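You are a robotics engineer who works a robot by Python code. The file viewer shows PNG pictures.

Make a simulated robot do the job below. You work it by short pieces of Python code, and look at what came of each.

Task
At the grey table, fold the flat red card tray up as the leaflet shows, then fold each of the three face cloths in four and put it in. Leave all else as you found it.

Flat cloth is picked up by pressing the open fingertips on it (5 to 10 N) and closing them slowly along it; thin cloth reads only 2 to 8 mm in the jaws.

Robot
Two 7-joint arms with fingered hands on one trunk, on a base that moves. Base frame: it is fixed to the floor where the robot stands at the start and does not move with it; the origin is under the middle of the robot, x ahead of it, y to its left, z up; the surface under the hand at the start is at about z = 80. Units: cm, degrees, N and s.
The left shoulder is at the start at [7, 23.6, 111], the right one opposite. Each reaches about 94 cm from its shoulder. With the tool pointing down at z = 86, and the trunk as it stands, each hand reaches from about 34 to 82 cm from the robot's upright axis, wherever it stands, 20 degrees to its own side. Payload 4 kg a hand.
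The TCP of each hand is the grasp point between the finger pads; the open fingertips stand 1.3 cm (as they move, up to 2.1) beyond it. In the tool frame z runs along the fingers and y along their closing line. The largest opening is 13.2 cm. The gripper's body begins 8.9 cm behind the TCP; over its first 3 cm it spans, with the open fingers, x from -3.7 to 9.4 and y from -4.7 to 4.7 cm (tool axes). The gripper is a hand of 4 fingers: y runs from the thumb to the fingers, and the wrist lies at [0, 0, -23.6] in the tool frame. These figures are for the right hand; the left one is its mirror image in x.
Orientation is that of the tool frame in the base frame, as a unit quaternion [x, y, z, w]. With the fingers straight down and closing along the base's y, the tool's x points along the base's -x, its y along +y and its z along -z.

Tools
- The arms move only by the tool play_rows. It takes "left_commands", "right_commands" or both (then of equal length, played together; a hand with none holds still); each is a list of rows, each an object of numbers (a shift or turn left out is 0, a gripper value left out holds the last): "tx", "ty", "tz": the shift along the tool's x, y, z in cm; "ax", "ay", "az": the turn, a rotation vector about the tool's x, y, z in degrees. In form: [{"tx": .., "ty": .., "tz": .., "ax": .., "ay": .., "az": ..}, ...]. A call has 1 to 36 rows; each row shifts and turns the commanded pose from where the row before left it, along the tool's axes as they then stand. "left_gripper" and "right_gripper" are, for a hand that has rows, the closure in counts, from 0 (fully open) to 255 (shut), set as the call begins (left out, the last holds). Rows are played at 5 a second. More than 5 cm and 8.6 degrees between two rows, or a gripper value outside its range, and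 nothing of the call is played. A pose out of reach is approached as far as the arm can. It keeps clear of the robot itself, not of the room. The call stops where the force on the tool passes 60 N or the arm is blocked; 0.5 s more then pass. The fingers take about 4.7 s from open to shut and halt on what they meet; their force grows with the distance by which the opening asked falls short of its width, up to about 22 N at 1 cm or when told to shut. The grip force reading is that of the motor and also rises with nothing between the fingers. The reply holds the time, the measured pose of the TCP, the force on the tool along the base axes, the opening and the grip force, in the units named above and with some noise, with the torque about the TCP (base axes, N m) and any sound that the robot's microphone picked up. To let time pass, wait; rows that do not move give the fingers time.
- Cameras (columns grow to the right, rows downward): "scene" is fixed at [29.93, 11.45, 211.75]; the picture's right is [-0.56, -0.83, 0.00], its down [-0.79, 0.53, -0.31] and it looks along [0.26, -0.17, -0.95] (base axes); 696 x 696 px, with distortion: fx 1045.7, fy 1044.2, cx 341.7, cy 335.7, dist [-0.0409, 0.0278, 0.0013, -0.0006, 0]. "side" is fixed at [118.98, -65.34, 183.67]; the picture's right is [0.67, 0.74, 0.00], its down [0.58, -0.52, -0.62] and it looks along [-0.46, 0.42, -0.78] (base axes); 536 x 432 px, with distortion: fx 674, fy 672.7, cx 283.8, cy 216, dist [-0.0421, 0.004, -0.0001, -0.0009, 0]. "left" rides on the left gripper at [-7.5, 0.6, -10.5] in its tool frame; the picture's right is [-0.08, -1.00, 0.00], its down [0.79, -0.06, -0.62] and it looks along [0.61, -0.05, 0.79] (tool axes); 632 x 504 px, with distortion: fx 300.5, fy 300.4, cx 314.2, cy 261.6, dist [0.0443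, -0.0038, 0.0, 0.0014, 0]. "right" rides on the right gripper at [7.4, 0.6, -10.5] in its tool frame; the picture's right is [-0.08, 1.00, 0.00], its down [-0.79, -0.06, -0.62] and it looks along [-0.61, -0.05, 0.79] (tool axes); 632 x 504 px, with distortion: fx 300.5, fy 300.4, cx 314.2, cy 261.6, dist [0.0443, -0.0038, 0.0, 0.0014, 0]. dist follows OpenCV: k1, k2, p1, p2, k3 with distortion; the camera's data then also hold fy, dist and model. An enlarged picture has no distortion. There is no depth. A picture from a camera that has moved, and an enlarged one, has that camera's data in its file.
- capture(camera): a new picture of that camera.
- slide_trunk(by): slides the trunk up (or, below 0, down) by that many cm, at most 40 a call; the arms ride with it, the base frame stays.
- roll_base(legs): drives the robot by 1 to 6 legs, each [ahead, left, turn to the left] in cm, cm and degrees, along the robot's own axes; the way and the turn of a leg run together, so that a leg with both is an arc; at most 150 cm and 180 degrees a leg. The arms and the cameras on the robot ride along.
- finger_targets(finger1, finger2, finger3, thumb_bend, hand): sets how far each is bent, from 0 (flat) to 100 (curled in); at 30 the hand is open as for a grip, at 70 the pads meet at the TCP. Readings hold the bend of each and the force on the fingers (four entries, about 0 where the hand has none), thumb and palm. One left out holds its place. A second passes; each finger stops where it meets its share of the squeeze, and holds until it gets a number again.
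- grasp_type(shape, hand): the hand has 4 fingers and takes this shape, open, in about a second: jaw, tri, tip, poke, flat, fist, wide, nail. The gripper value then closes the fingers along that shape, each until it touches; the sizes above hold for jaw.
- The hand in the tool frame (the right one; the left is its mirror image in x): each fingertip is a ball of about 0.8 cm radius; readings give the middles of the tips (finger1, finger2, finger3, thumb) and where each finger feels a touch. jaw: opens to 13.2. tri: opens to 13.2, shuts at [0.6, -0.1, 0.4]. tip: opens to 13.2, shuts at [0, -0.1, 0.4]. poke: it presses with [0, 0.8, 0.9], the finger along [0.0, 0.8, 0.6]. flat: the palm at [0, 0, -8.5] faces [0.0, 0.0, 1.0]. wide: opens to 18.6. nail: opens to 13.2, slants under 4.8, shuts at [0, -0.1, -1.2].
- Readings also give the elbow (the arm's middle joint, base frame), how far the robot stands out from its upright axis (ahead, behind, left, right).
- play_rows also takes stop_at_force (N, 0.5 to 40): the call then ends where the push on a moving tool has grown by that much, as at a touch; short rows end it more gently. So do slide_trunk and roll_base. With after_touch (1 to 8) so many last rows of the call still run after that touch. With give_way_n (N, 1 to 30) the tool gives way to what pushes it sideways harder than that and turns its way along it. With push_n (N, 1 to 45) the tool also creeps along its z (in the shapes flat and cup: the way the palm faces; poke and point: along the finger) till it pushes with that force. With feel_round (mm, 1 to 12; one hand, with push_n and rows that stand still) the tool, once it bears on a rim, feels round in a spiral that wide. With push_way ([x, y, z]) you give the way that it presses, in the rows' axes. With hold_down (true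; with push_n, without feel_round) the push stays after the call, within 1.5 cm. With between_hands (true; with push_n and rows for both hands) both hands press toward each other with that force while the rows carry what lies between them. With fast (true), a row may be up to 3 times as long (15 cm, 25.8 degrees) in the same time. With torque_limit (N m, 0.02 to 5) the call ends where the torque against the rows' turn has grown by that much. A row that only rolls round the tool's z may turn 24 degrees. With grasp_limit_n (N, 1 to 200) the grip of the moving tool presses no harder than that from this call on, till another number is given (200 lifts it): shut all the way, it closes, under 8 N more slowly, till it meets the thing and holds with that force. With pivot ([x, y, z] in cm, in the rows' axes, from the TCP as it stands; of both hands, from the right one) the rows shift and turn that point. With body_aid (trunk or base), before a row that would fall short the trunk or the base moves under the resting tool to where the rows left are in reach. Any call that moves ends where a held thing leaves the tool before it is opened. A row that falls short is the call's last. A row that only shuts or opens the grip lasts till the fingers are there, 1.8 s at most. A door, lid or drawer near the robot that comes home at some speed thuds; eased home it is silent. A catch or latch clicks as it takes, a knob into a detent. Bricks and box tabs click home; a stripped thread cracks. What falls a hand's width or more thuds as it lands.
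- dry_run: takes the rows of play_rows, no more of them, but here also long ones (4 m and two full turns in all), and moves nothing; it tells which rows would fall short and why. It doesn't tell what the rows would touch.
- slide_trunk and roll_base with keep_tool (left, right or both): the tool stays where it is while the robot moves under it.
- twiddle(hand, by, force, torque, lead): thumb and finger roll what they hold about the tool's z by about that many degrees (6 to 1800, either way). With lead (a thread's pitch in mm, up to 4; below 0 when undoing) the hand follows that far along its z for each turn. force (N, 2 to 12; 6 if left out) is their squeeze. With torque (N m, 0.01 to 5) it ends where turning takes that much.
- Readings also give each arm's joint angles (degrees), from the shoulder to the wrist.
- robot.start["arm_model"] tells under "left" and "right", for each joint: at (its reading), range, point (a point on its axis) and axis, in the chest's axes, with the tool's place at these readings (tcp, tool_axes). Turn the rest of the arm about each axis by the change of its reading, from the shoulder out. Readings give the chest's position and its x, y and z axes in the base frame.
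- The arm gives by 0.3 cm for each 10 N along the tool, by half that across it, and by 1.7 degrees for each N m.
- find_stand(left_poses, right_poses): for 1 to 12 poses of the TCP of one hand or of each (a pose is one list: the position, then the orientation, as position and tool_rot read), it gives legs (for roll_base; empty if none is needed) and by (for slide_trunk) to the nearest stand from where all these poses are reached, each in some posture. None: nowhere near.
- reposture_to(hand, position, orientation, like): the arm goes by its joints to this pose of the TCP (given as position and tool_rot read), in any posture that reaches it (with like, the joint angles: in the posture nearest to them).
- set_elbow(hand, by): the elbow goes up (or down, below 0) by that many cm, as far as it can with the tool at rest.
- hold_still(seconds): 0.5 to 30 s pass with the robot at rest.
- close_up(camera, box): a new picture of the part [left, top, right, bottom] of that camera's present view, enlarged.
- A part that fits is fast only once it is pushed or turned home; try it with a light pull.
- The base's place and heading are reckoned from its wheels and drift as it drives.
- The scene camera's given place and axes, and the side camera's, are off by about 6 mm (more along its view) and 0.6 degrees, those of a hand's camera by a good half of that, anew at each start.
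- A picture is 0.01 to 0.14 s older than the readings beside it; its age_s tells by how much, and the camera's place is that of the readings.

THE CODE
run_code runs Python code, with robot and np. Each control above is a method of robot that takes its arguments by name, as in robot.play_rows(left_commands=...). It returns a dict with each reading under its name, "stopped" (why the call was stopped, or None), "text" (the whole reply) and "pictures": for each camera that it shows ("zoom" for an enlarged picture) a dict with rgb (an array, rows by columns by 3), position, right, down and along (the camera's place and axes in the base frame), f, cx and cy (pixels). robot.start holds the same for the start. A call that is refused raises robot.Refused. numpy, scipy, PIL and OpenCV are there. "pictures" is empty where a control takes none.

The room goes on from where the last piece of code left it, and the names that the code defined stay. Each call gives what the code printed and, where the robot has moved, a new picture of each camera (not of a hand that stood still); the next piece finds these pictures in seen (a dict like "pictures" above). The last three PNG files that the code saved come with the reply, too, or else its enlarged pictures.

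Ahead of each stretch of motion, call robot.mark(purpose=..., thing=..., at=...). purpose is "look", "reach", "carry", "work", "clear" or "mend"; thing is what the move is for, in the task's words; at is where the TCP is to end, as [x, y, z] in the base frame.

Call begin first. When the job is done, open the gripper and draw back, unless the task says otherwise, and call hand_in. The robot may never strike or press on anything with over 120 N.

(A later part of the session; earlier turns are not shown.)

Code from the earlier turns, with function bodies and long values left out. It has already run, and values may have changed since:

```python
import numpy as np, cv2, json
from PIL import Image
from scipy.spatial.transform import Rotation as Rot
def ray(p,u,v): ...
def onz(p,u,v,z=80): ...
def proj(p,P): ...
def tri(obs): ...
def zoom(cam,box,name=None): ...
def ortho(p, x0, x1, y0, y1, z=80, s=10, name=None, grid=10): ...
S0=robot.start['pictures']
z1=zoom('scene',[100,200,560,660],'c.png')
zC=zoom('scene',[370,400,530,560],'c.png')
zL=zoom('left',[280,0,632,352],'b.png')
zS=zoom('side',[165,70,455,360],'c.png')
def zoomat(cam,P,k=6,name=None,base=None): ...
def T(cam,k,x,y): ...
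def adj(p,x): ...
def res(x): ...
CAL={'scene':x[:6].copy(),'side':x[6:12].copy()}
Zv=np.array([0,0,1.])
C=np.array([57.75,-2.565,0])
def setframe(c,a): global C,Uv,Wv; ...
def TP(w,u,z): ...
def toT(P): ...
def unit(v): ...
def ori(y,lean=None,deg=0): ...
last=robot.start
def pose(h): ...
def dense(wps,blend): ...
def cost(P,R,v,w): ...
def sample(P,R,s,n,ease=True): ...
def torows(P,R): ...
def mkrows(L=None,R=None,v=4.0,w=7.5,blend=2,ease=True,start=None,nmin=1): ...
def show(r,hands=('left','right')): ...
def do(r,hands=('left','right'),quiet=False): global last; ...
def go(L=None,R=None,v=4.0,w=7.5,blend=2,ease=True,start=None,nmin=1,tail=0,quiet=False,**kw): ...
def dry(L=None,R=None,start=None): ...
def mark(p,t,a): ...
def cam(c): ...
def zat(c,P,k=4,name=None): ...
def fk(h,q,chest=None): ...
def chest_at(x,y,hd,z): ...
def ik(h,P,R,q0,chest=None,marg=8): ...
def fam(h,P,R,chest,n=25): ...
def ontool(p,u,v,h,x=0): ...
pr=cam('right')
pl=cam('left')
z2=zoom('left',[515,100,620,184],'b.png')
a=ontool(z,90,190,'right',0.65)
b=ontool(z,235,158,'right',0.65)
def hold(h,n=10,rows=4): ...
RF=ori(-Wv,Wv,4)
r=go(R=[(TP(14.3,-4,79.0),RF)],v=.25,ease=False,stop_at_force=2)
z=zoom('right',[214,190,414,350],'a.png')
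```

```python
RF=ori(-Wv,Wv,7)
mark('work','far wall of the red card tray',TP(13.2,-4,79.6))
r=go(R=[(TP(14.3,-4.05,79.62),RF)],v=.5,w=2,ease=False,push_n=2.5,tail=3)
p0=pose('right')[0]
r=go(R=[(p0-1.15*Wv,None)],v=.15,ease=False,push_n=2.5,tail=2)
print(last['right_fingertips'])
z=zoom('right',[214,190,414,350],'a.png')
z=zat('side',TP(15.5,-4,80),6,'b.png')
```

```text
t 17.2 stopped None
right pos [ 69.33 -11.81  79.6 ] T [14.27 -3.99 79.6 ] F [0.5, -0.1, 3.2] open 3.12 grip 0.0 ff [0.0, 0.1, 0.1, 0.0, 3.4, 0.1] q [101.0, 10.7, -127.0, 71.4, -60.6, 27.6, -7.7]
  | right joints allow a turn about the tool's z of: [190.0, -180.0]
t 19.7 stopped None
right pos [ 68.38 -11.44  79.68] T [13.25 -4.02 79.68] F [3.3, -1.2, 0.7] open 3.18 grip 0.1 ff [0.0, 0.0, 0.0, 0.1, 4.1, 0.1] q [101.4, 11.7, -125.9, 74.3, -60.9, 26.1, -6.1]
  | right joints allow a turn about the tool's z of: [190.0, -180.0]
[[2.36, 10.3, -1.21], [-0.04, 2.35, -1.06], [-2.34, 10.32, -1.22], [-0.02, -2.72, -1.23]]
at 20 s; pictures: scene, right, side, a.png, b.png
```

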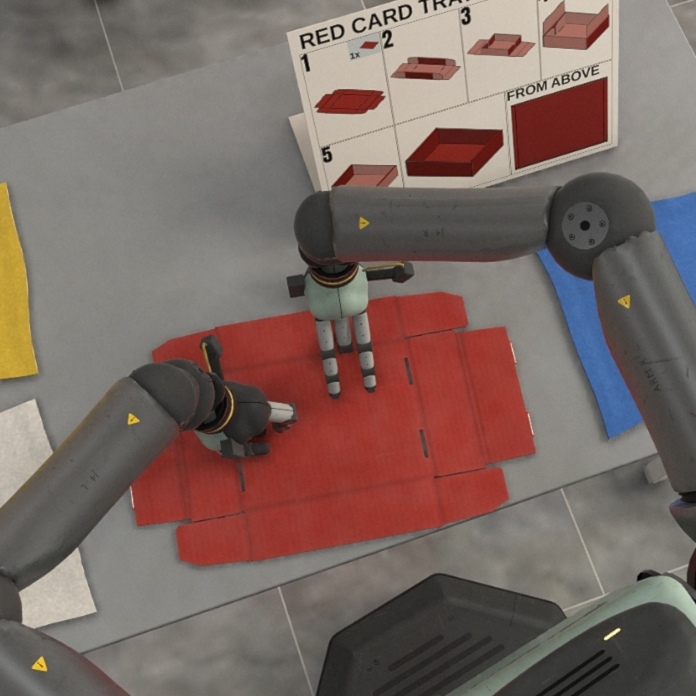

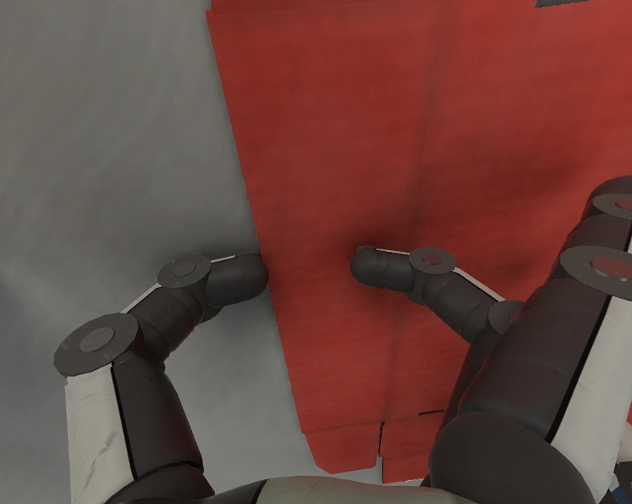

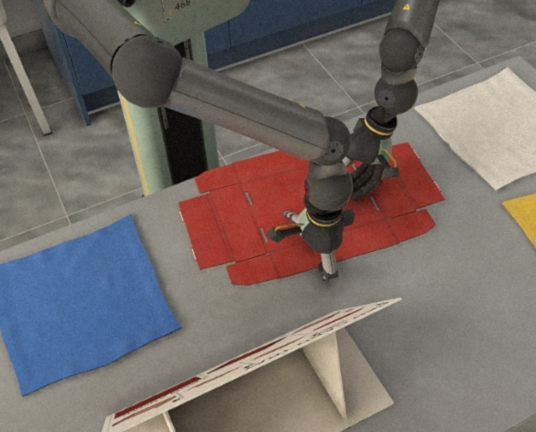

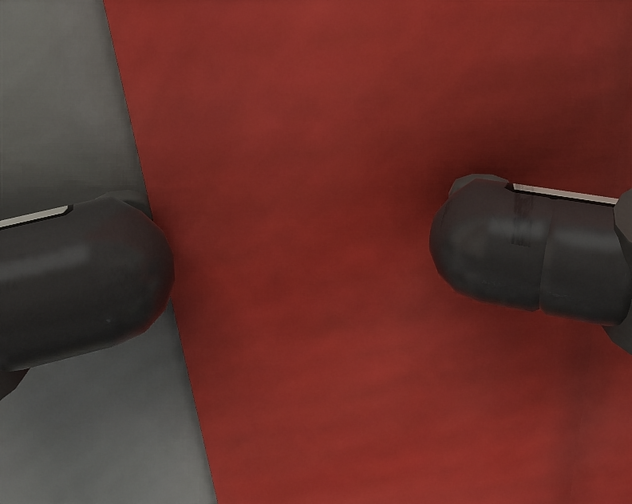

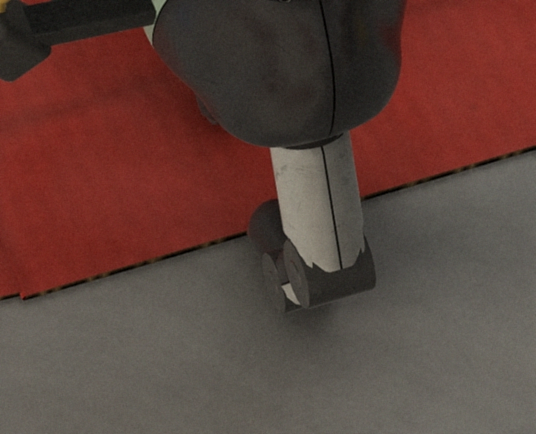

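```python
P,R=pose('right');Nn=np.array([0,-1.9,-.35]);N0=P+R.apply(Nn);print(toT(N0))
Hf=N0-6.1*Wv+0.1*Zv
def arc(H,out,r,phi): return H+r*(out*np.cos(np.radians(phi))+Zv*np.sin(np.radians(phi)))
wp=[(arc(Hf,Wv,6.1,a)-R.apply(Nn),R) for a in (5,10,15,20,25)]
mark('work','far wall of the red card tray',wp[-1][0])
r=go(R=wp,v=.4,blend=0,tail=2)
show(r,['left'])
print(last['right_fingertips'])
z=zoom('right',[194,170,414,350],'a.png')
z=zat('side',TP(15.5,-4,80),4,'b.png')
```

```text
[15.18 -4.01 79.8 ]
t 22.1 stopped None
right pos [ 67.73 -11.17  82.28] T [12.55 -4.02 82.28] F [0.0, -0.3, 0.3] open 3.06 grip 0.0 ff [0.0, 0.0, 0.0, 0.0, 0.0, 0.1] q [104.0, 12.9, -124.4, 77.4, -62.8, 26.7, -5.1]
  | right joints allow a turn about the tool's z of: [190.0, -180.0]
t 22.1 stopped None
left pos [60.48  3.83 81.91] T [ 0.01  6.95 81.91] F [-1.1, 0.5, 10.7] open 0.98 grip 0.1 ff [0.5, 3.5, 6.8, 0.0, 0.0, 0.1] q [106.4, 25.2, -125.9, 101.2, -42.1, 20.4, -121.9]
  | right joints allow a turn about the tool's z of: [190.0, -180.0]
[[2.36, 10.3, -1.21], [-0.04, 2.35, -1.06], [-2.34, 10.32, -1.22], [-0.01, -2.51, -1.32]]
at 22 s; pictures: scene, right, side, a.png, b.png
```

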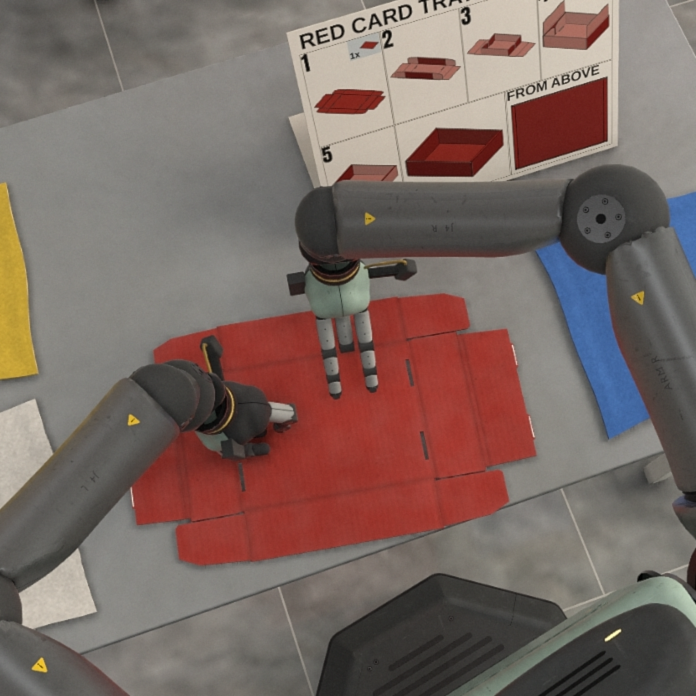

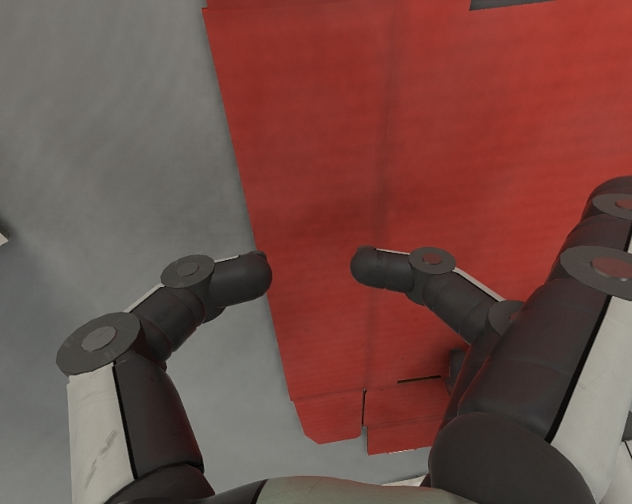

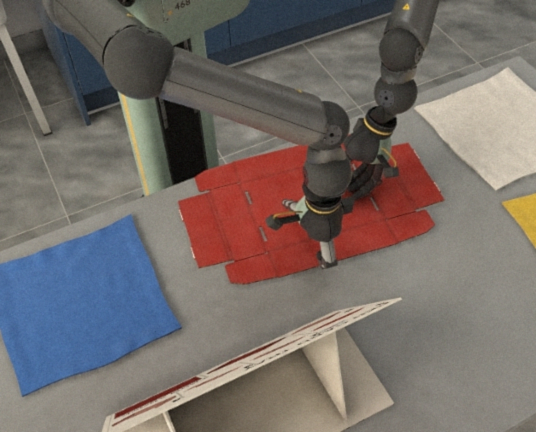

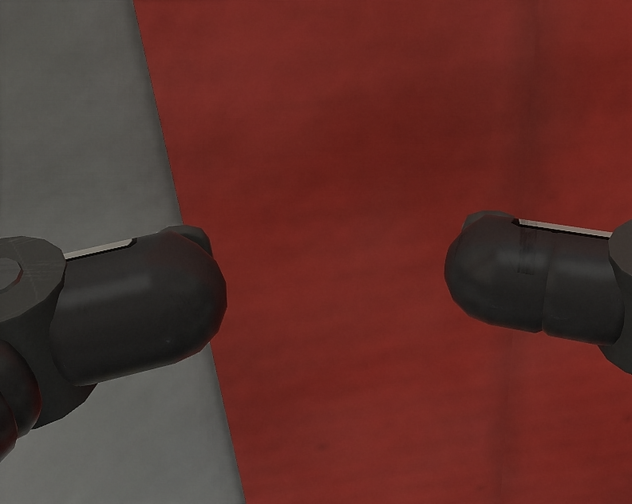

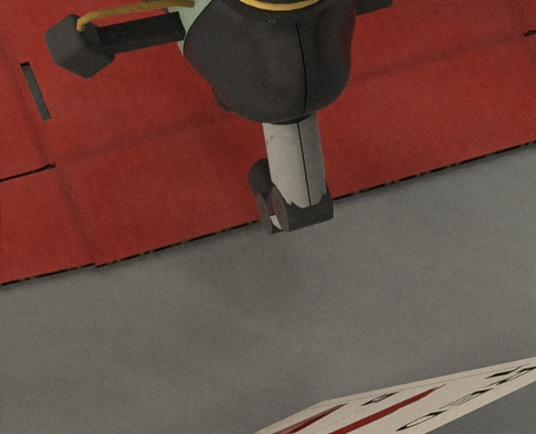

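```python
def tiles(PP,cams=('scene','side'),k=6,half=100,name='m.png',sz=250):
    global TT
    TT={};rows=[]
    for j,c in enumerate(cams):
        base=cam(c);row=[]
        for i,P in enumerate(PP):
            p=zoomat(c,P,k,base=base)
            if c in CAL:p=adj(p,CAL[c])
            u,v=proj(p,P)[0];u0,v0=int(u)-half,int(v)-half
            im=np.array(Image.fromarray(p['rgb']).crop((u0,v0,u0+2*half,v0+2*half)))
            im=cv2.resize(im,(sz,sz),interpolation=cv2.INTER_CUBIC);s=sz/(2*half)
            cv2.circle(im,(int((u-u0)*s),int((v-v0)*s)),2,(0,255,0),-1)
            TT[j,i]=(p,u0,v0,s,sz);row.append(im)
        rows.append(np.hstack(row))
    Image.fromarray(np.vstack(rows)).save(name)
def tob(x,y):
    sz=TT[0,0][4];j,i=int(y//sz),int(x//sz);p,u0,v0,s,_=TT[j,i]
    return p,u0+(x-i*sz)/s,v0+(y-j*sz)/s
def tt(*xy):
    X,e=tri([tob(*a) for a in xy]);print(xy[0],X,'T',toT(X),np.round(e,2));return X
tiles([TP(15.54,-12.13,80),TP(15.54,12.13,80),TP(6.75,-11.77,80),TP(-6.75,-11.77,80),TP(8.63,25.58,80)])
```

```text
at 22 s; pictures: m.png
```

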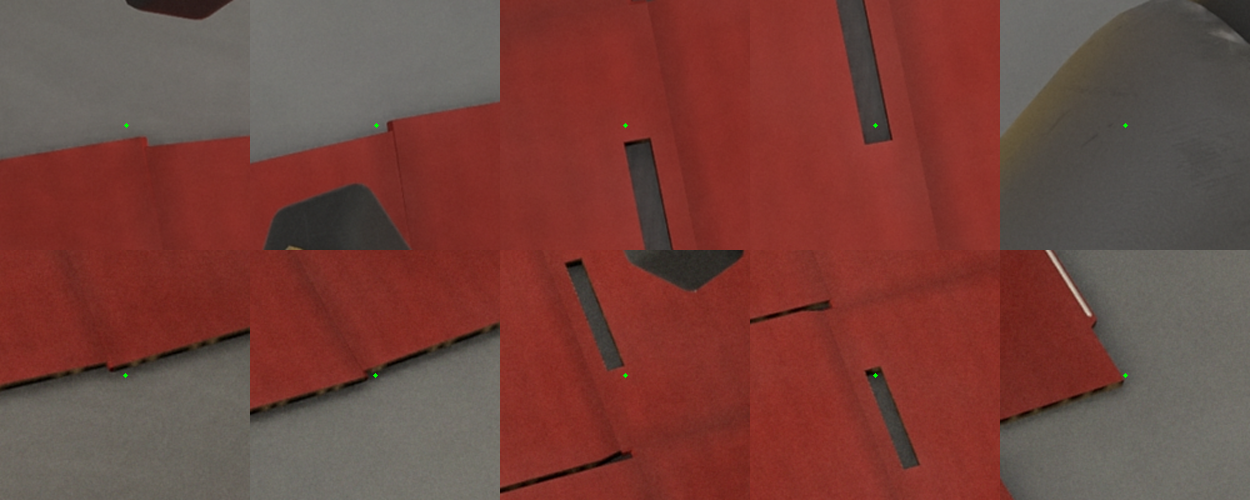

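```python
a=tt((145,137),(111,367));b=tt((391,121),(366,376));c=tt((637,141),(616,369));d=tt((878,141),(873,369))
print(toT(onz(*tob(1123,380),z=80.03)))
print(last['text'])
```

```text
(145, 137) [ 66.94 -19.94  80.08] T [ 15.25 -12.4   80.08] [0.01 0.01]
(391, 121) [76.68  2.28 80.1 ] T [15.54 11.86 80.1 ] [0. 0.]
(637, 141) [ 59.03 -16.06  79.95] T [  6.45 -11.92  79.95] [0. 0.]
(878, 141) [ 46.71 -10.64  79.98] T [ -7.01 -11.75  79.98] [0. 0.]
[ 8.8  25.4  80.03]
clock: 22.1
left_position: [60.48, 3.83, 81.91]
left_tool_rot: [0.195, 0.965, -0.17, -0.034]
left_force: [-1.1, 0.5, 10.7]
left_mean force: [-1.13, 0.63, 10.63]
left_still pressing with: 10
left_wrist_torque: [0.18, 0.16, -0.03]
left_opening: 0.98
left_grip_force: 0.1
left_shape: jaw
left_bend: [67.0, 67.0, 67.0, 67.0]
left_finger forces: [0.5, 3.5, 6.8, 0.0, 0.0, 0.1]
left_fingertips: [[-2.28, 1.35, 0.47], [-0.03, 1.28, 0.5], [2.45, 1.33, 0.47], [-0.07, -1.54, 0.44]]
left_touch: [[-2.15, 1.14, 1.42], [0.07, 1.23, 1.39], [2.39, 1.13, 1.34], -]
left_joint angles: [106.4, 25.2, -125.9, 101.2, -42.1, 20.4, -121.9]
left_elbow: [50.71, 35.39, 125.39]
right_position: [67.73, -11.17, 82.28]
right_tool_rot: [-0.552, 0.831, 0.05, -0.035]
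right_force: [0.0, -0.3, 0.3]
right_mean force: [-0.06, -0.27, 0.26]
right_wrist_torque: [0.05, -0.01, -0.02]
right_opening: 3.06
right_grip_force: 0.0
right_shape: nail
right_bend: [1.0, 65.0, 1.0, 50.0]
right_finger forces: [0.0, 0.0, 0.0, 0.0, 0.0, 0.1]
right_fingertips: [[2.36, 10.3, -1.21], [-0.04, 2.35, -1.06], [-2.34, 10.32, -1.22], [-0.01, -2.51, -1.32]]
right_joint angles: [104.0, 12.9, -124.4, 77.4, -62.8, 26.7, -5.1]
right_elbow: [49.71, -29.5, 124.61]
right joints allow a turn about the tool's z of: [190.0, -180.0]
trunk travel left (down, up): [-65.9, 28.1]
robot x, y, heading: [10.31, 1.38, -2.7]
stands out: [66.0, 29.0, 44.0, 37.0]
chest position: [10.7, 1.27, 117.93]
chest axes: [[0.9988, -0.0489, -0.0033], [0.0489, 0.9988, -0.0002], [0.0033, 0.0001, 1.0]]
at 22 s; pictures: none, as the robot has not moved
```

```python
setframe(TP(-0.14,-0.08,0),-23.7)
def show(r,hands=('left','right')):
    print('t',r.get('clock'),'stopped',r['stopped'])
    for h in hands:
        if h+'_position' in r: print(h,'T',toT(r[h+'_position']),'F(wuz)',toT(np.array(r[h+'_force'])+C),'open',r[h+'_opening'],'ff',r[h+'_finger forces'],'touch',r.get(h+'_touch'),'q',np.round(r[h+'_joint angles']).astype(int))
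    for l in r['text'].split('\n'):
        if not l.startswith(('left','right','clock','trunk travel','robot x','stands out','chest','stopped')): print('  |',l)
mark('mend','far wall of the red card tray',TP(14.2,-2,79.6))
hold('left',22,3)
do(robot.finger_targets(finger2=0,hand='right'),['right']);print(last['right_fingertips'],last['right_bend'])
RF=ori(-Wv,Wv,2.5)
r=go(R=[(TP(14.2,-2,81.5),RF),(TP(14.2,-2,80.2),RF)],v=1.5,blend=.5,quiet=True)
r=go(R=[(TP(14.2,-2,79.6),RF)],v=.3,ease=False,push_n=3,tail=4)
print(last['right_fingertips'])
z=zoom('right',[194,170,414,350],'a.png')
```

```text
t 23.2 stopped None
left T [ 0.09  7.21 81.74] F(wuz) [-2.75  3.27 20.7 ] open 1.02 ff [5.5, 5.1, 10.3, 0.0, 0.0, 0.1] touch [[-2.15, 1.01, 1.29], [0.12, 1.02, 1.29], [2.4, 1.02, 1.33], None] q [ 106   25 -126  101  -42   20 -122]
t 25.3 stopped None
right T [12.79 -3.78 82.26] F(wuz) [-0.1  -0.26  0.3 ] open 11.5 ff [0.0, 0.0, 0.1, 0.0, 0.1, 0.1] touch None q [ 104   13 -124   77  -63   27   -5]
[[2.36, 10.3, -1.21], [0.05, 6.36, -0.15], [-2.34, 10.32, -1.22], [0.02, -2.5, -1.14]] [1.0, 37.0, 1.0, 100.0]
t 28.3 stopped None
right T [14.15 -2.05 79.56] F(wuz) [0.09 0.04 0.7 ] open 11.49 ff [0.1, 0.1, 0.1, 0.1, 0.6, 0.1] touch [None, None, None, [-0.44, -2.3, -0.24]] q [ 101   10 -125   74  -61   22   -4]
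[[2.36, 10.3, -1.21], [-0.03, 9.87, -1.04], [-2.34, 10.32, -1.22], [-0.02, -2.48, -1.3]]
at 28 s; pictures: scene, right, side, a.png
```

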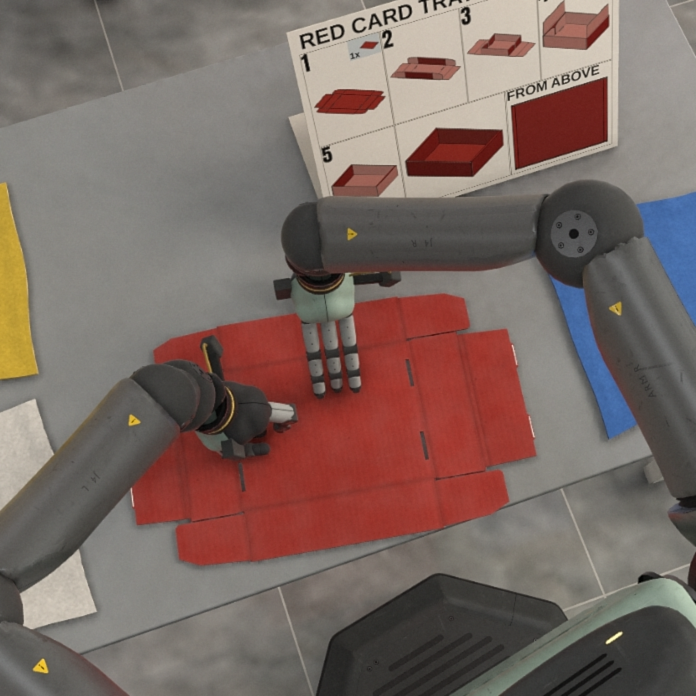

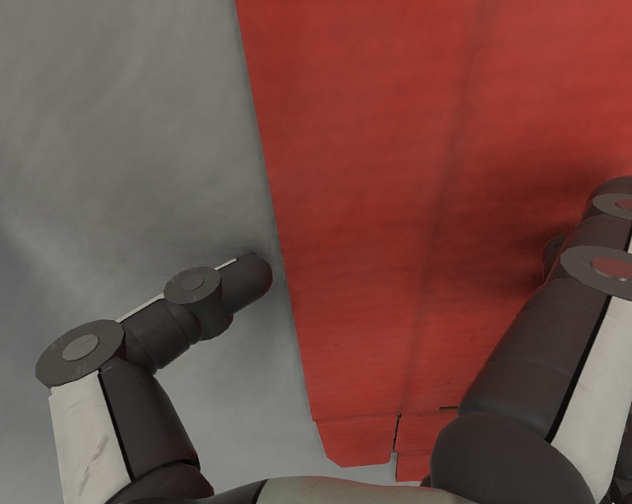

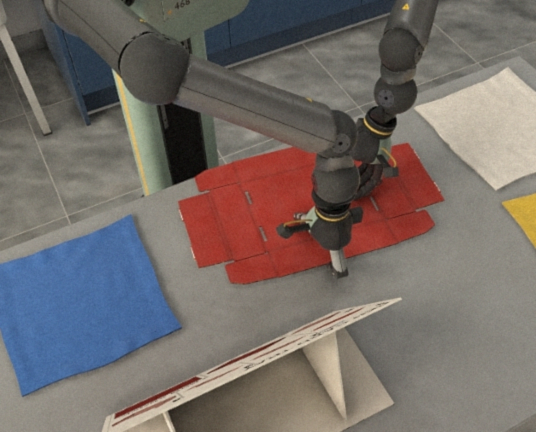

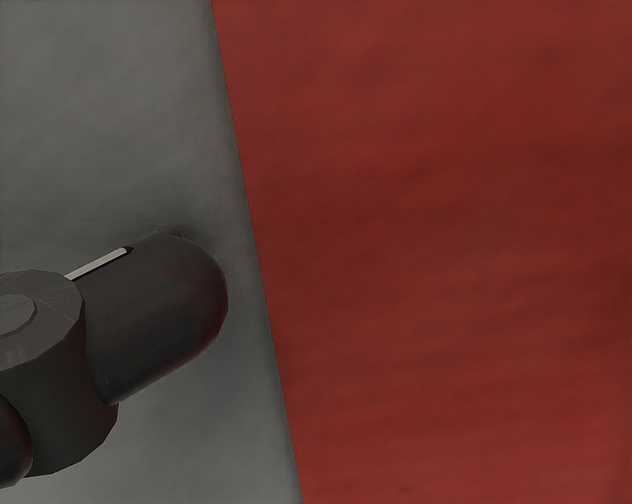

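```python
p0=pose('right')[0]
mark('work','far wall of the red card tray',p0-1.45*Wv)
r=go(R=[(p0-1.45*Wv,None)],v=.2,ease=False,push_n=3,tail=2)
print(last['right_fingertips'])
show(r,['left'])
z=zoom('right',[214,215,320,300],'a.png')
```

```text
t 30.7 stopped None
right T [12.97 -1.99 79.61] F(wuz) [4.2  0.64 3.5 ] open 11.74 ff [0.0, 0.0, 0.1, 0.0, 6.0, 0.0] touch [None, None, None, [0.16, -2.35, -0.41]] q [ 101   11 -124   77  -61   20   -2]
[[2.36, 10.3, -1.21], [-0.06, 10.41, -1.34], [-2.34, 10.32, -1.22], [-0.02, -2.83, -1.31]]
t 30.7 stopped None
left T [ 0.1   7.05 81.88] F(wuz) [-3.33  1.38 22.8 ] open 0.99 ff [5.7, 7.3, 10.2, 0.0, 0.1, 0.0] touch [[-2.24, 1.2, 1.41], [0.12, 1.26, 1.43], [2.48, 1.22, 1.45], None] q [ 106   25 -126  101  -42   20 -122]
at 31 s; pictures: scene, right, side, a.png
```

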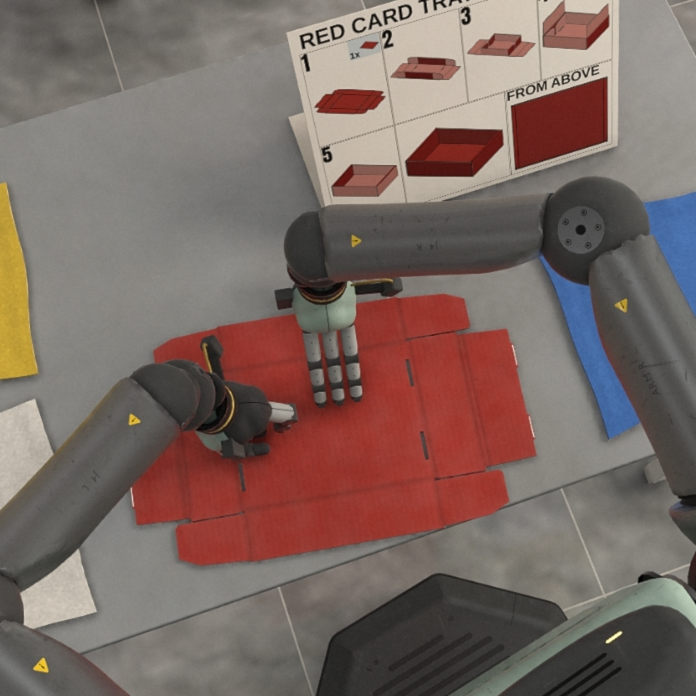

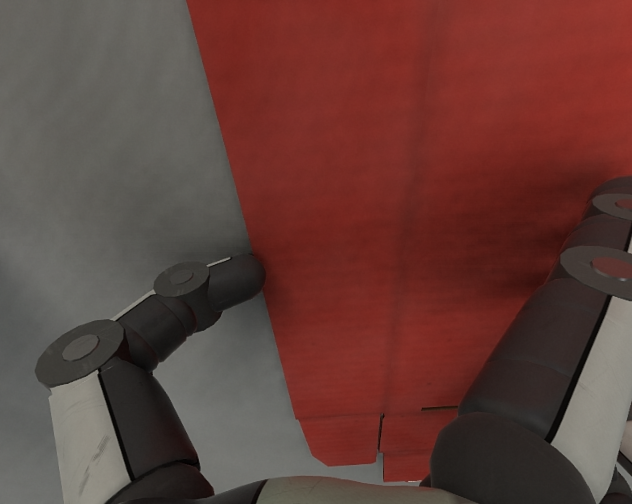

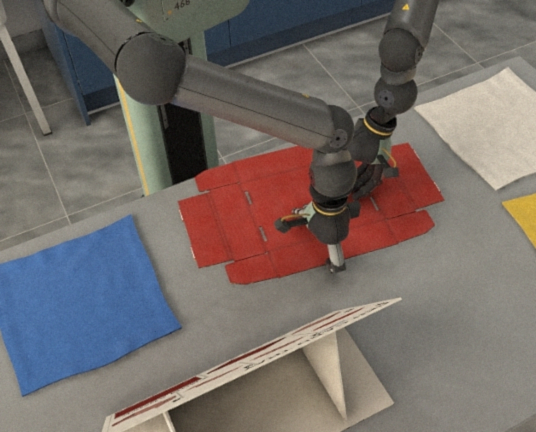

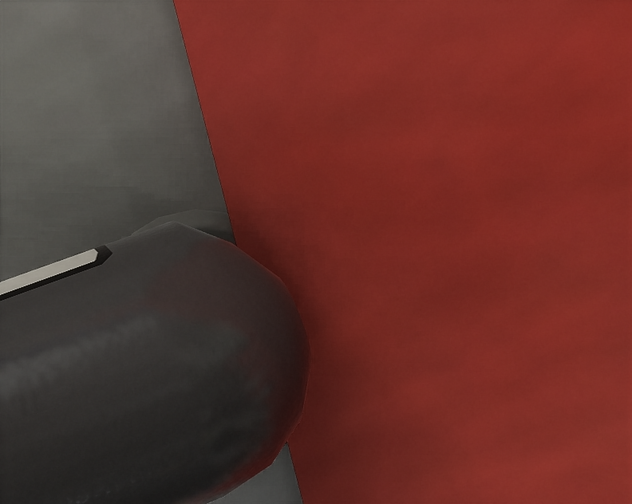

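```python
p0,R=pose('right')
Hf=p0-6.2*Wv
wp=[(p0-0.2*Wv,R)]+[(arc(Hf,Wv,6.0,a),R) for a in (4,8)]
mark('work','far wall of the red card tray',wp[-1][0])
r=go(R=wp,v=.2,blend=0,ease=False,tail=2)
print(last['right_fingertips'],last['right_mean force'])
show(r,['left'])
z=zoom('right',[214,215,320,300],'a.png')
z=zat('side',TP(15.5,-4,80),4,'b.png')
```

```text
t 32.4 stopped None
right T [12.63 -2.08 80.23] F(wuz) [ 4.67  1.07 -1.  ] open 11.98 ff [0.0, 0.0, 0.0, 0.1, 4.4, 0.1] touch [None, None, None, [0.19, -2.63, -0.09]] q [ 102   11 -124   78  -62   20   -1]
[[2.36, 10.3, -1.21], [-0.06, 10.41, -1.34], [-2.34, 10.32, -1.22], [-0.03, -3.05, -1.1]] [4.58, -0.7, -1.17]
t 32.4 stopped None
left T [ 0.1   7.05 81.88] F(wuz) [-4.07  1.05 22.7 ] open 0.98 ff [6.1, 6.3, 10.5, 0.1, 0.0, 0.0] touch [[-2.21, 1.18, 1.41], [0.05, 1.26, 1.5], [2.41, 1.21, 1.4], None] q [ 106   25 -126  101  -42   20 -122]
at 32 s; pictures: scene, right, side, a.png, b.png
```

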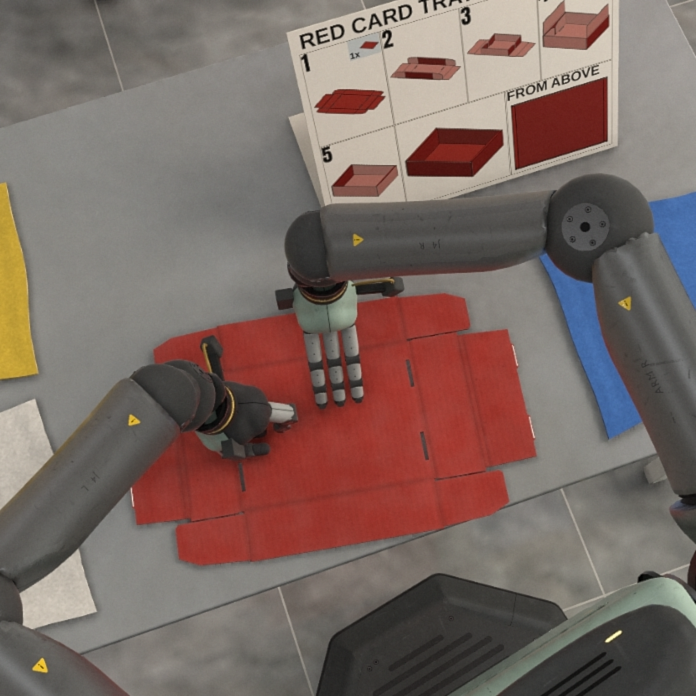

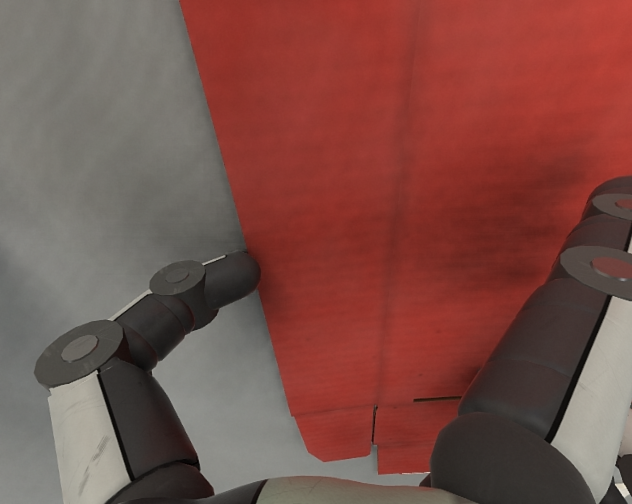

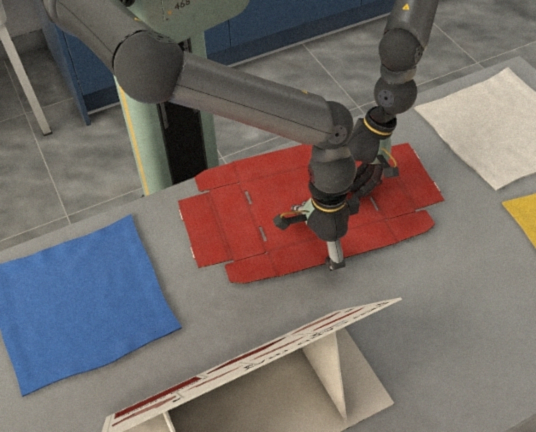

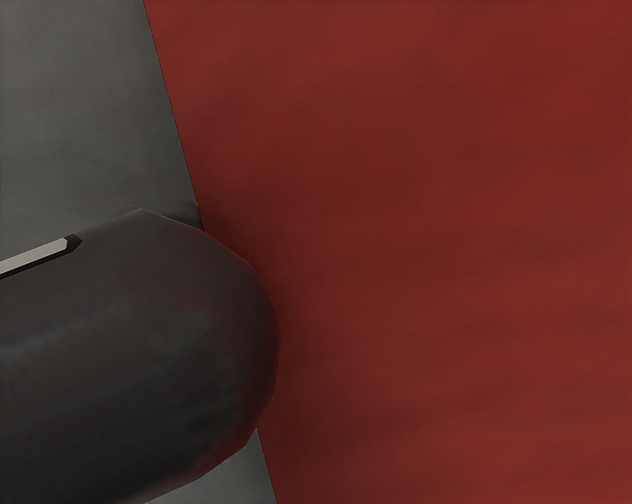

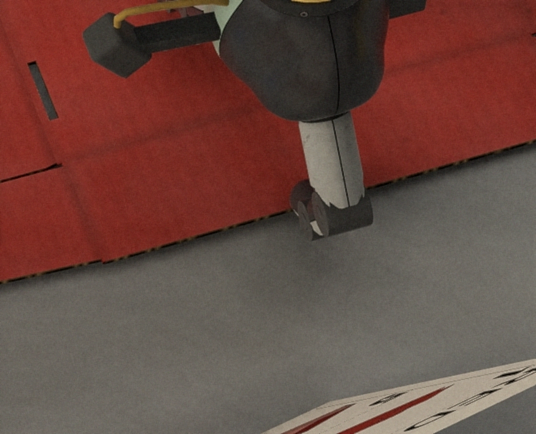

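```python
# commanded is now at angle 8, radius 6.0 about Hf
st={'right':(arc(Hf,Wv,6.0,8),R)}
wp=[(arc(Hf,Wv,rr,a),R) for rr,a in ((5.75,9),(5.7,14),(5.7,20))]
mark('work','far wall of the red card tray',wp[-1][0])
r=go(R=wp,v=.3,blend=0,ease=False,tail=2,start=st)
print(last['right_fingertips'],last['right_mean force'])
z=zoom('right',[214,215,320,300],'a.png')
z=zat('side',TP(15.5,-4,80),4,'b.png')
```

```text
t 33.9 stopped None
right T [11.94 -2.06 81.41] F(wuz) [0.18 0.08 0.2 ] open 11.52 ff [0.0, 0.1, 0.0, 0.0, 0.0, 0.0] touch None q [ 103   12 -123   80  -62   20    0]
[[2.36, 10.3, -1.21], [-0.06, 10.41, -1.34], [-2.34, 10.32, -1.22], [-0.02, -2.47, -1.21]] [0.26, 0.05, 0.27]
at 34 s; pictures: scene, right, side, a.png, b.png
```

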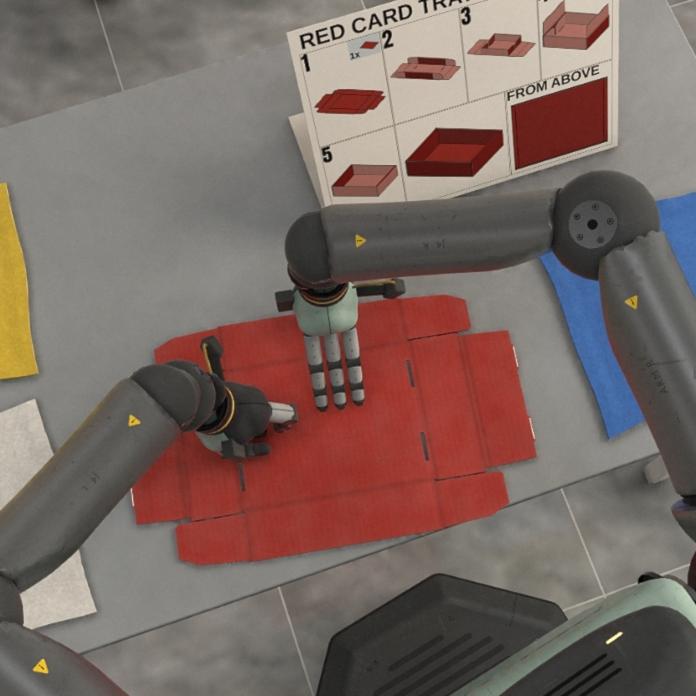

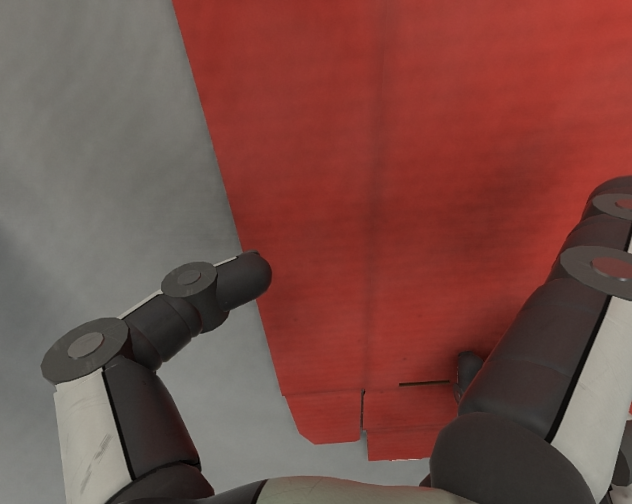

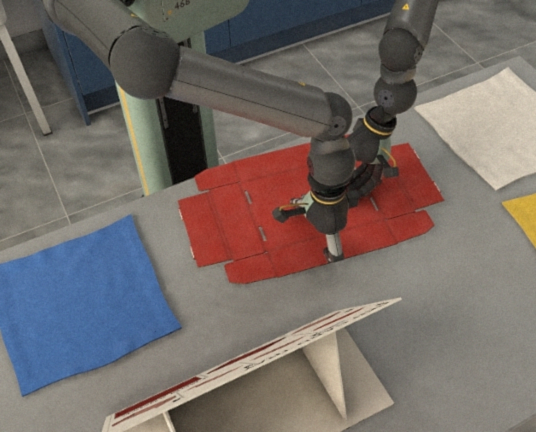

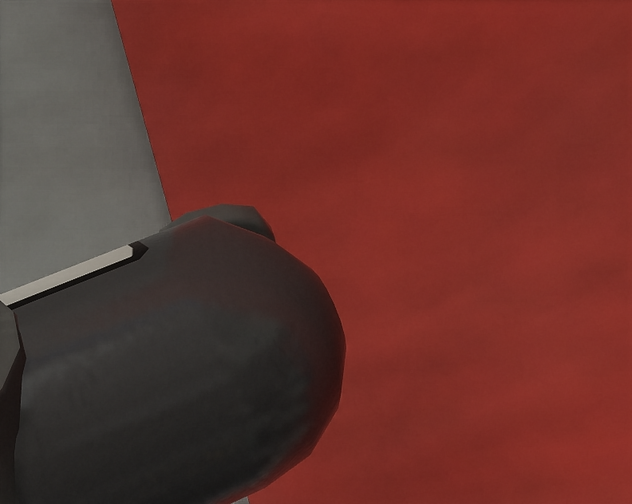

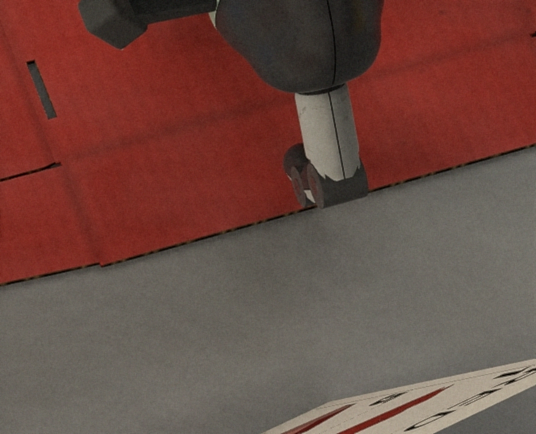

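```python
tiles([TP(15.54,-12.13,80),TP(15.54,12.13,80),TP(6.75,-11.77,80),TP(-6.75,-11.77,80),TP(13.73,-20.88,80)])
```

```text
at 34 s; pictures: m.png
```

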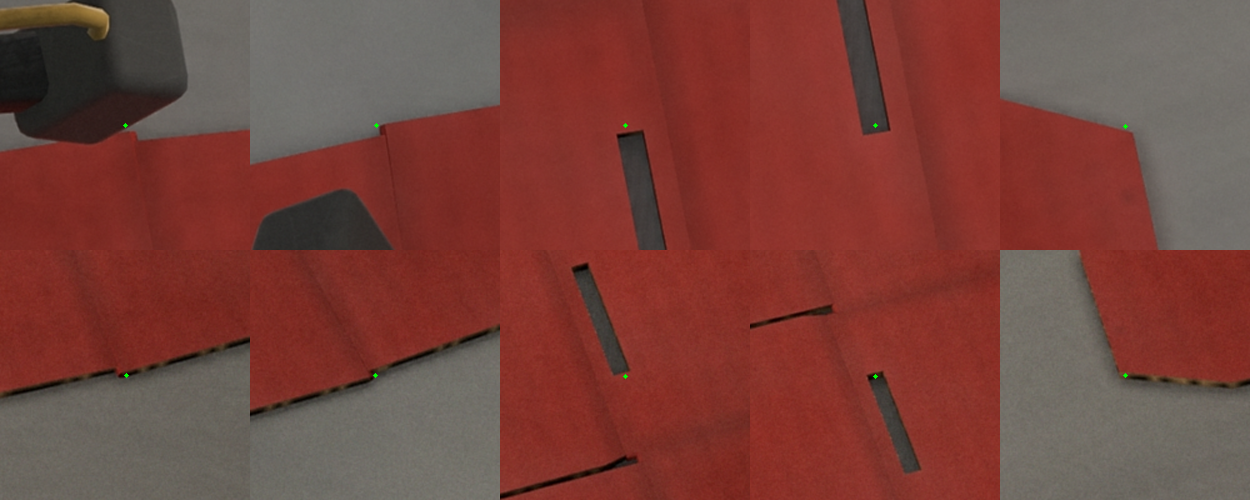

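```python
ps=adj(S0['scene'],CAL['scene']);pd=adj(S0['side'],CAL['side'])
zCa=adj(zC,CAL['scene']);z1a=adj(z1,CAL['scene'])
E=[onz(zCa,0,668,79.8),onz(zCa,696,425,79.8),onz(z1a,240,592,79.8),onz(z1a,0,672,79.8),onz(ps,696,440,79.8),onz(zL,0,102,79.8),onz(zL,560,315,79.8),onz(adj(zS,CAL['side']),0,191,79.8),onz(adj(zS,CAL['side']),347,66,79.8)]
for e in E:print(e)
E=np.array(E[:5]);k=np.polyfit(E[:,1],E[:,0],1);print(k,np.degrees(np.arctan(k[0])))
zz=zat('scene',[38,-10,80],6,'a.png')
zz2=zat('side',[47,25,80],5,'b.png')
```

```text
[40.9   1.99 79.8 ]
[ 35.51 -18.69  79.8 ]
[44.61 15.97 79.8 ]
[49.96 35.36 79.8 ]
[ 29.68 -40.81  79.8 ]
[48.05 28.1  79.8 ]
[38.54 -6.55 79.8 ]
[ 31.99 -29.08  79.8 ]
[46.95 24.01 79.8 ]
[ 0.27 40.46] 14.867603862960117
at 34 s; pictures: a.png, b.png
```

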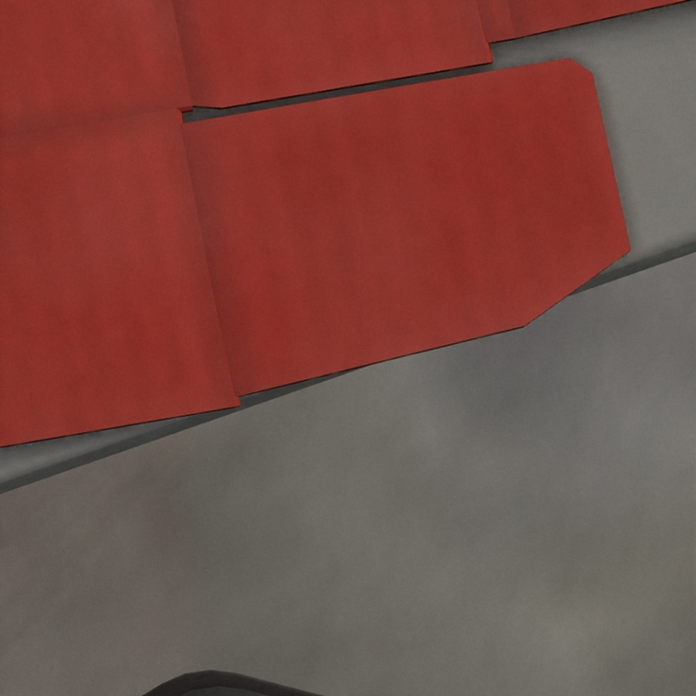

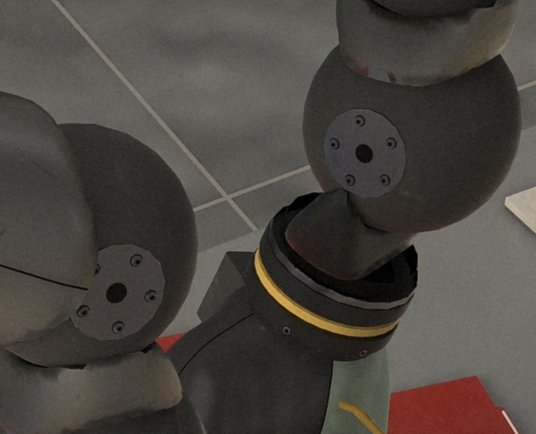

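```python
C1=C.copy();W1=Wv.copy();U1=Uv.copy()
hdT=-14.87;nT=np.array([np.cos(np.radians(hdT)),np.sin(np.radians(hdT)),0]);eT=np.cross(Zv,nT);OT=np.array([40.93,1.81,0])
def EP(n,e,z): return OT+n*nT+e*eT+z*Zv
def toE(P): P=np.array(P)-OT;return np.array([P@nT,P@eT,P[2]])
def yawv(a): a=np.radians(a);return np.cos(a)*nT+np.sin(a)*eT
d=6.5
tests={'right':[(EP(d-11,-8.5,80),ori(-nT,-nT,40)),(EP(d-8,-8.5,86),ori(-nT,-nT,35)),(EP(d-4,-8.5,86),ori(-nT,-nT,25)),(EP(d-9,-18,84),ori(-nT)),(EP(d+9,-18,84),ori(-nT)),(EP(-3,-22,80),ori(-eT,-eT,35)),(EP(d,-10,92),ori(-eT,-eT,10)),(EP(d,-5,87),ori(-eT)),(EP(d,-12,83),ori(-eT))],
'left':[(EP(17.2,0,81),ori(eT))]+[(EP(d,0,81),ori(yawv(a))) for a in (90,135,180,225,270)]+[(EP(d,18,84),ori(-nT)),(EP(-3,22,80),ori(eT,eT,35)),(EP(d,10,92),ori(eT,eT,10)),(EP(d,5,87),ori(eT))]}
for D in (42,46,50):
  for e in (0,4):
    for zz in (111,118):
      s=EP(-D,e,0);st=(s[0],s[1],hdT,zz);o=[]
      for h in tests:
        q=last[h+'_joint angles']
        for P,R in tests[h]:
            q,er,m=ik(h,P,R,q,chest_at(*st));o.append('%d'%m if er<.2 else 'X%.0f'%er)
        o.append('|')
      print(D,e,zz,' '.join(o))
```

```text
42 0 111 X2 X2 7 11 18 15 21 19 21 | 20 23 17 15 15 15 17 15 22 19 |
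42 0 118 0 0 10 13 15 15 24 21 22 | 18 24 20 15 15 15 17 15 24 21 |
42 4 111 X4 X3 4 10 17 15 18 17 19 | 15 22 15 15 15 15 18 13 25 22 |
42 4 118 0 X1 7 13 19 15 22 19 22 | 14 22 16 15 15 15 17 15 26 23 |
46 0 111 0 2 14 19 15 15 22 20 21 | 15 24 17 15 15 15 15 15 23 20 |
46 0 118 7 6 17 15 15 15 25 22 20 | 15 23 18 15 15 15 15 15 26 22 |
46 4 111 X2 X0 12 15 15 15 19 18 20 | 9 21 15 15 15 15 15 15 26 23 |
46 4 118 4 3 14 16 15 15 23 20 20 | 8 20 16 15 15 15 15 15 26 24 |
50 0 111 6 9 20 18 15 15 24 21 18 | 8 20 15 15 15 15 15 15 24 22 |
50 0 118 11 13 23 20 15 15 23 22 17 | 6 22 16 15 15 15 15 15 23 22 |
50 4 111 2 6 19 16 15 15 21 19 18 | 0 16 18 15 15 15 15 15 23 21 |
50 4 118 10 10 21 18 15 15 23 22 17 | X0 15 18 15 15 15 15 15 23 21 |
at 34 s; pictures: none, as the robot has not moved
```

```python
print([onz(pd,*uv,z=0) for uv in [(200,75),(410,10),(47,133),(88,122)]])
def legto(x,y,hd):
    x0,y0,h0=last['robot x, y, heading'];dth=np.radians(hd-h0)
    v=Rot.from_euler('z',-h0,degrees=True).apply([x-x0,y-y0,0])
    # way and turn run together (arc)
    v2=Rot.from_euler('z',-dth/2).apply(v)*((dth/2)/np.sin(dth/2) if abs(dth)>1e-6 else 1)
    return [float(v2[0]),float(v2[1]),float(hd-h0)]
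s=EP(-49,0,0);print(s,legto(s[0],s[1],hdT))
setframe(TP(-0.08,-0.02,0),-24.0)
Rc=ori(Uv)
dry(L=[(TP(0,6,86),ori(Uv,Uv,15)),(TP(0,0,86),Rc)],R=[(TP(11,-5,88),RF),(TP(-3,-24,96),ori(-Wv))])
```

```text
[array([-71.57,  58.94,   0.  ]), array([-42.44, 160.11,   0.  ]), array([-84.74,  -6.77,   0.  ]), array([-79.08,   8.48,   0.  ])]
[-6.43 14.38  0.  ] [-18.553791154686156, 10.31655338141919, -12.169999999999998]
every row is in reach
left fingertips at the last pose, as now bent (base frame): [[60.1, -2.3, 84.6], [58.0, -1.3, 84.6], [55.9, -0.4, 84.6], [56.9, -3.9, 84.7]]
right fingertips at the last pose, as now bent (base frame): [[34.6, -21.2, 97.1], [35.5, -19.1, 97.3], [36.5, -17.0, 97.1], [47.2, -24.3, 97.1]]
at 34 s; pictures: scene, side
```

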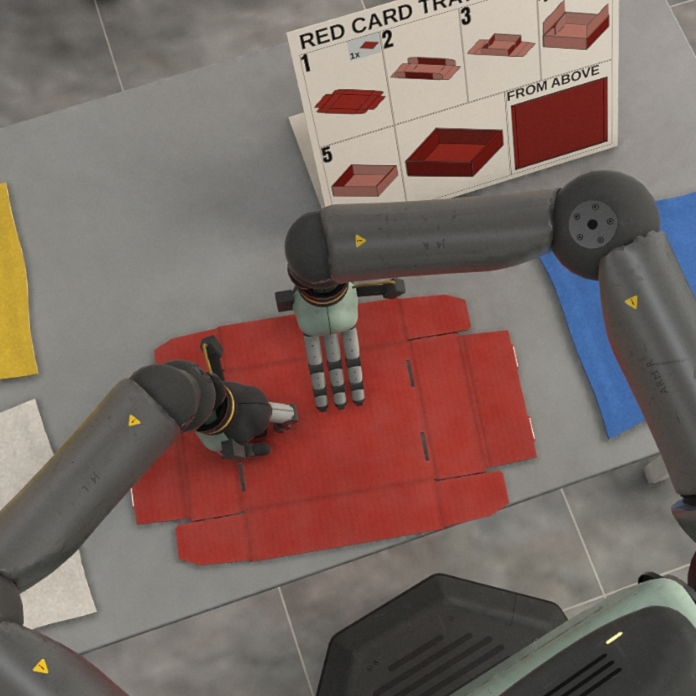

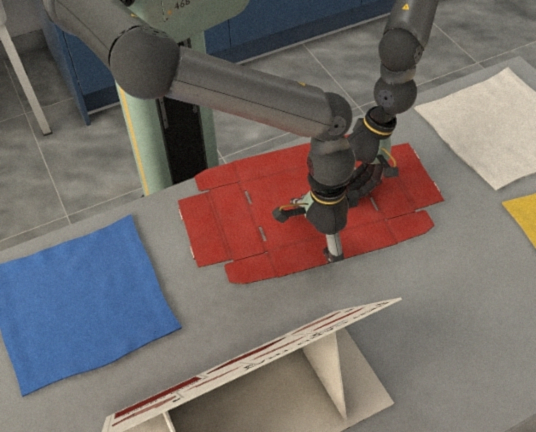

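```python
mark('reach','red card tray',TP(0,0,85))
r=go(L=[(TP(0,7,85),ori(Uv,Uv,18)),(TP(0,6,85),ori(Uv,Uv,12)),(TP(0,0,85),Rc)],R=[(TP(11,-4,87),RF),(TP(-4,-19,92),ori(-Wv))],v=3,w=5,left_gripper=0)
do(robot.grasp_type(shape='jaw',hand='right'),['right'])
do(robot.roll_base(legs=[legto(s[0],s[1],hdT)],keep_tool='left'))
print(last['robot x, y, heading'],last['chest position'],last['left_fingertips'])
```

```text
t 37.5 stopped None
left T [-0.05  0.04 84.1 ] F(wuz) [ 0.09  0.04 -0.3 ] open 13.2 ff [0.0, 0.0, 0.0, 0.1, 0.0, 0.0] touch None q [ 112    4 -122  101  -56   16 -106]
right T [ -4.   -19.    91.93] F(wuz) [-0.4   0.15  0.1 ] open 11.5 ff [0.0, 0.0, 0.0, 0.0, 0.1, 0.0] touch None q [ 122   42 -114  139  -71   14   25]
t 38.4 stopped None
right T [ -4.05 -19.02  91.95] F(wuz) [-0.25  0.32  0.1 ] open 12.99 ff [0.1, 0.0, 0.0, 0.0, 0.0, 0.0] touch None q [ 122   42 -114  139  -71   14   25]
t 43.0 stopped None
left T [-0.35  0.13 84.03] F(wuz) [ 0.3  -0.19  0.2 ] open 13.2 ff [0.0, 0.1, 0.1, 0.0, 0.0, 0.0] touch None q [ 103  -11 -137   48  -57   41 -123]
right T [-26.59 -22.29  91.94] F(wuz) [-0.04  0.09  0.  ] open 13.15 ff [0.0, 0.0, 0.1, 0.0, 0.1, 0.0] touch None q [ 122   42 -114  139  -71   14   25]
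[-6.53, 14.3, -14.9] [-6.33, 14.28, 117.86] [[-2.26, 7.44, 0.45], [-0.06, 7.44, 0.46], [2.34, 7.39, 0.5], [0.01, -7.56, 0.36]]
at 43 s; pictures: scene, right, left, side
```

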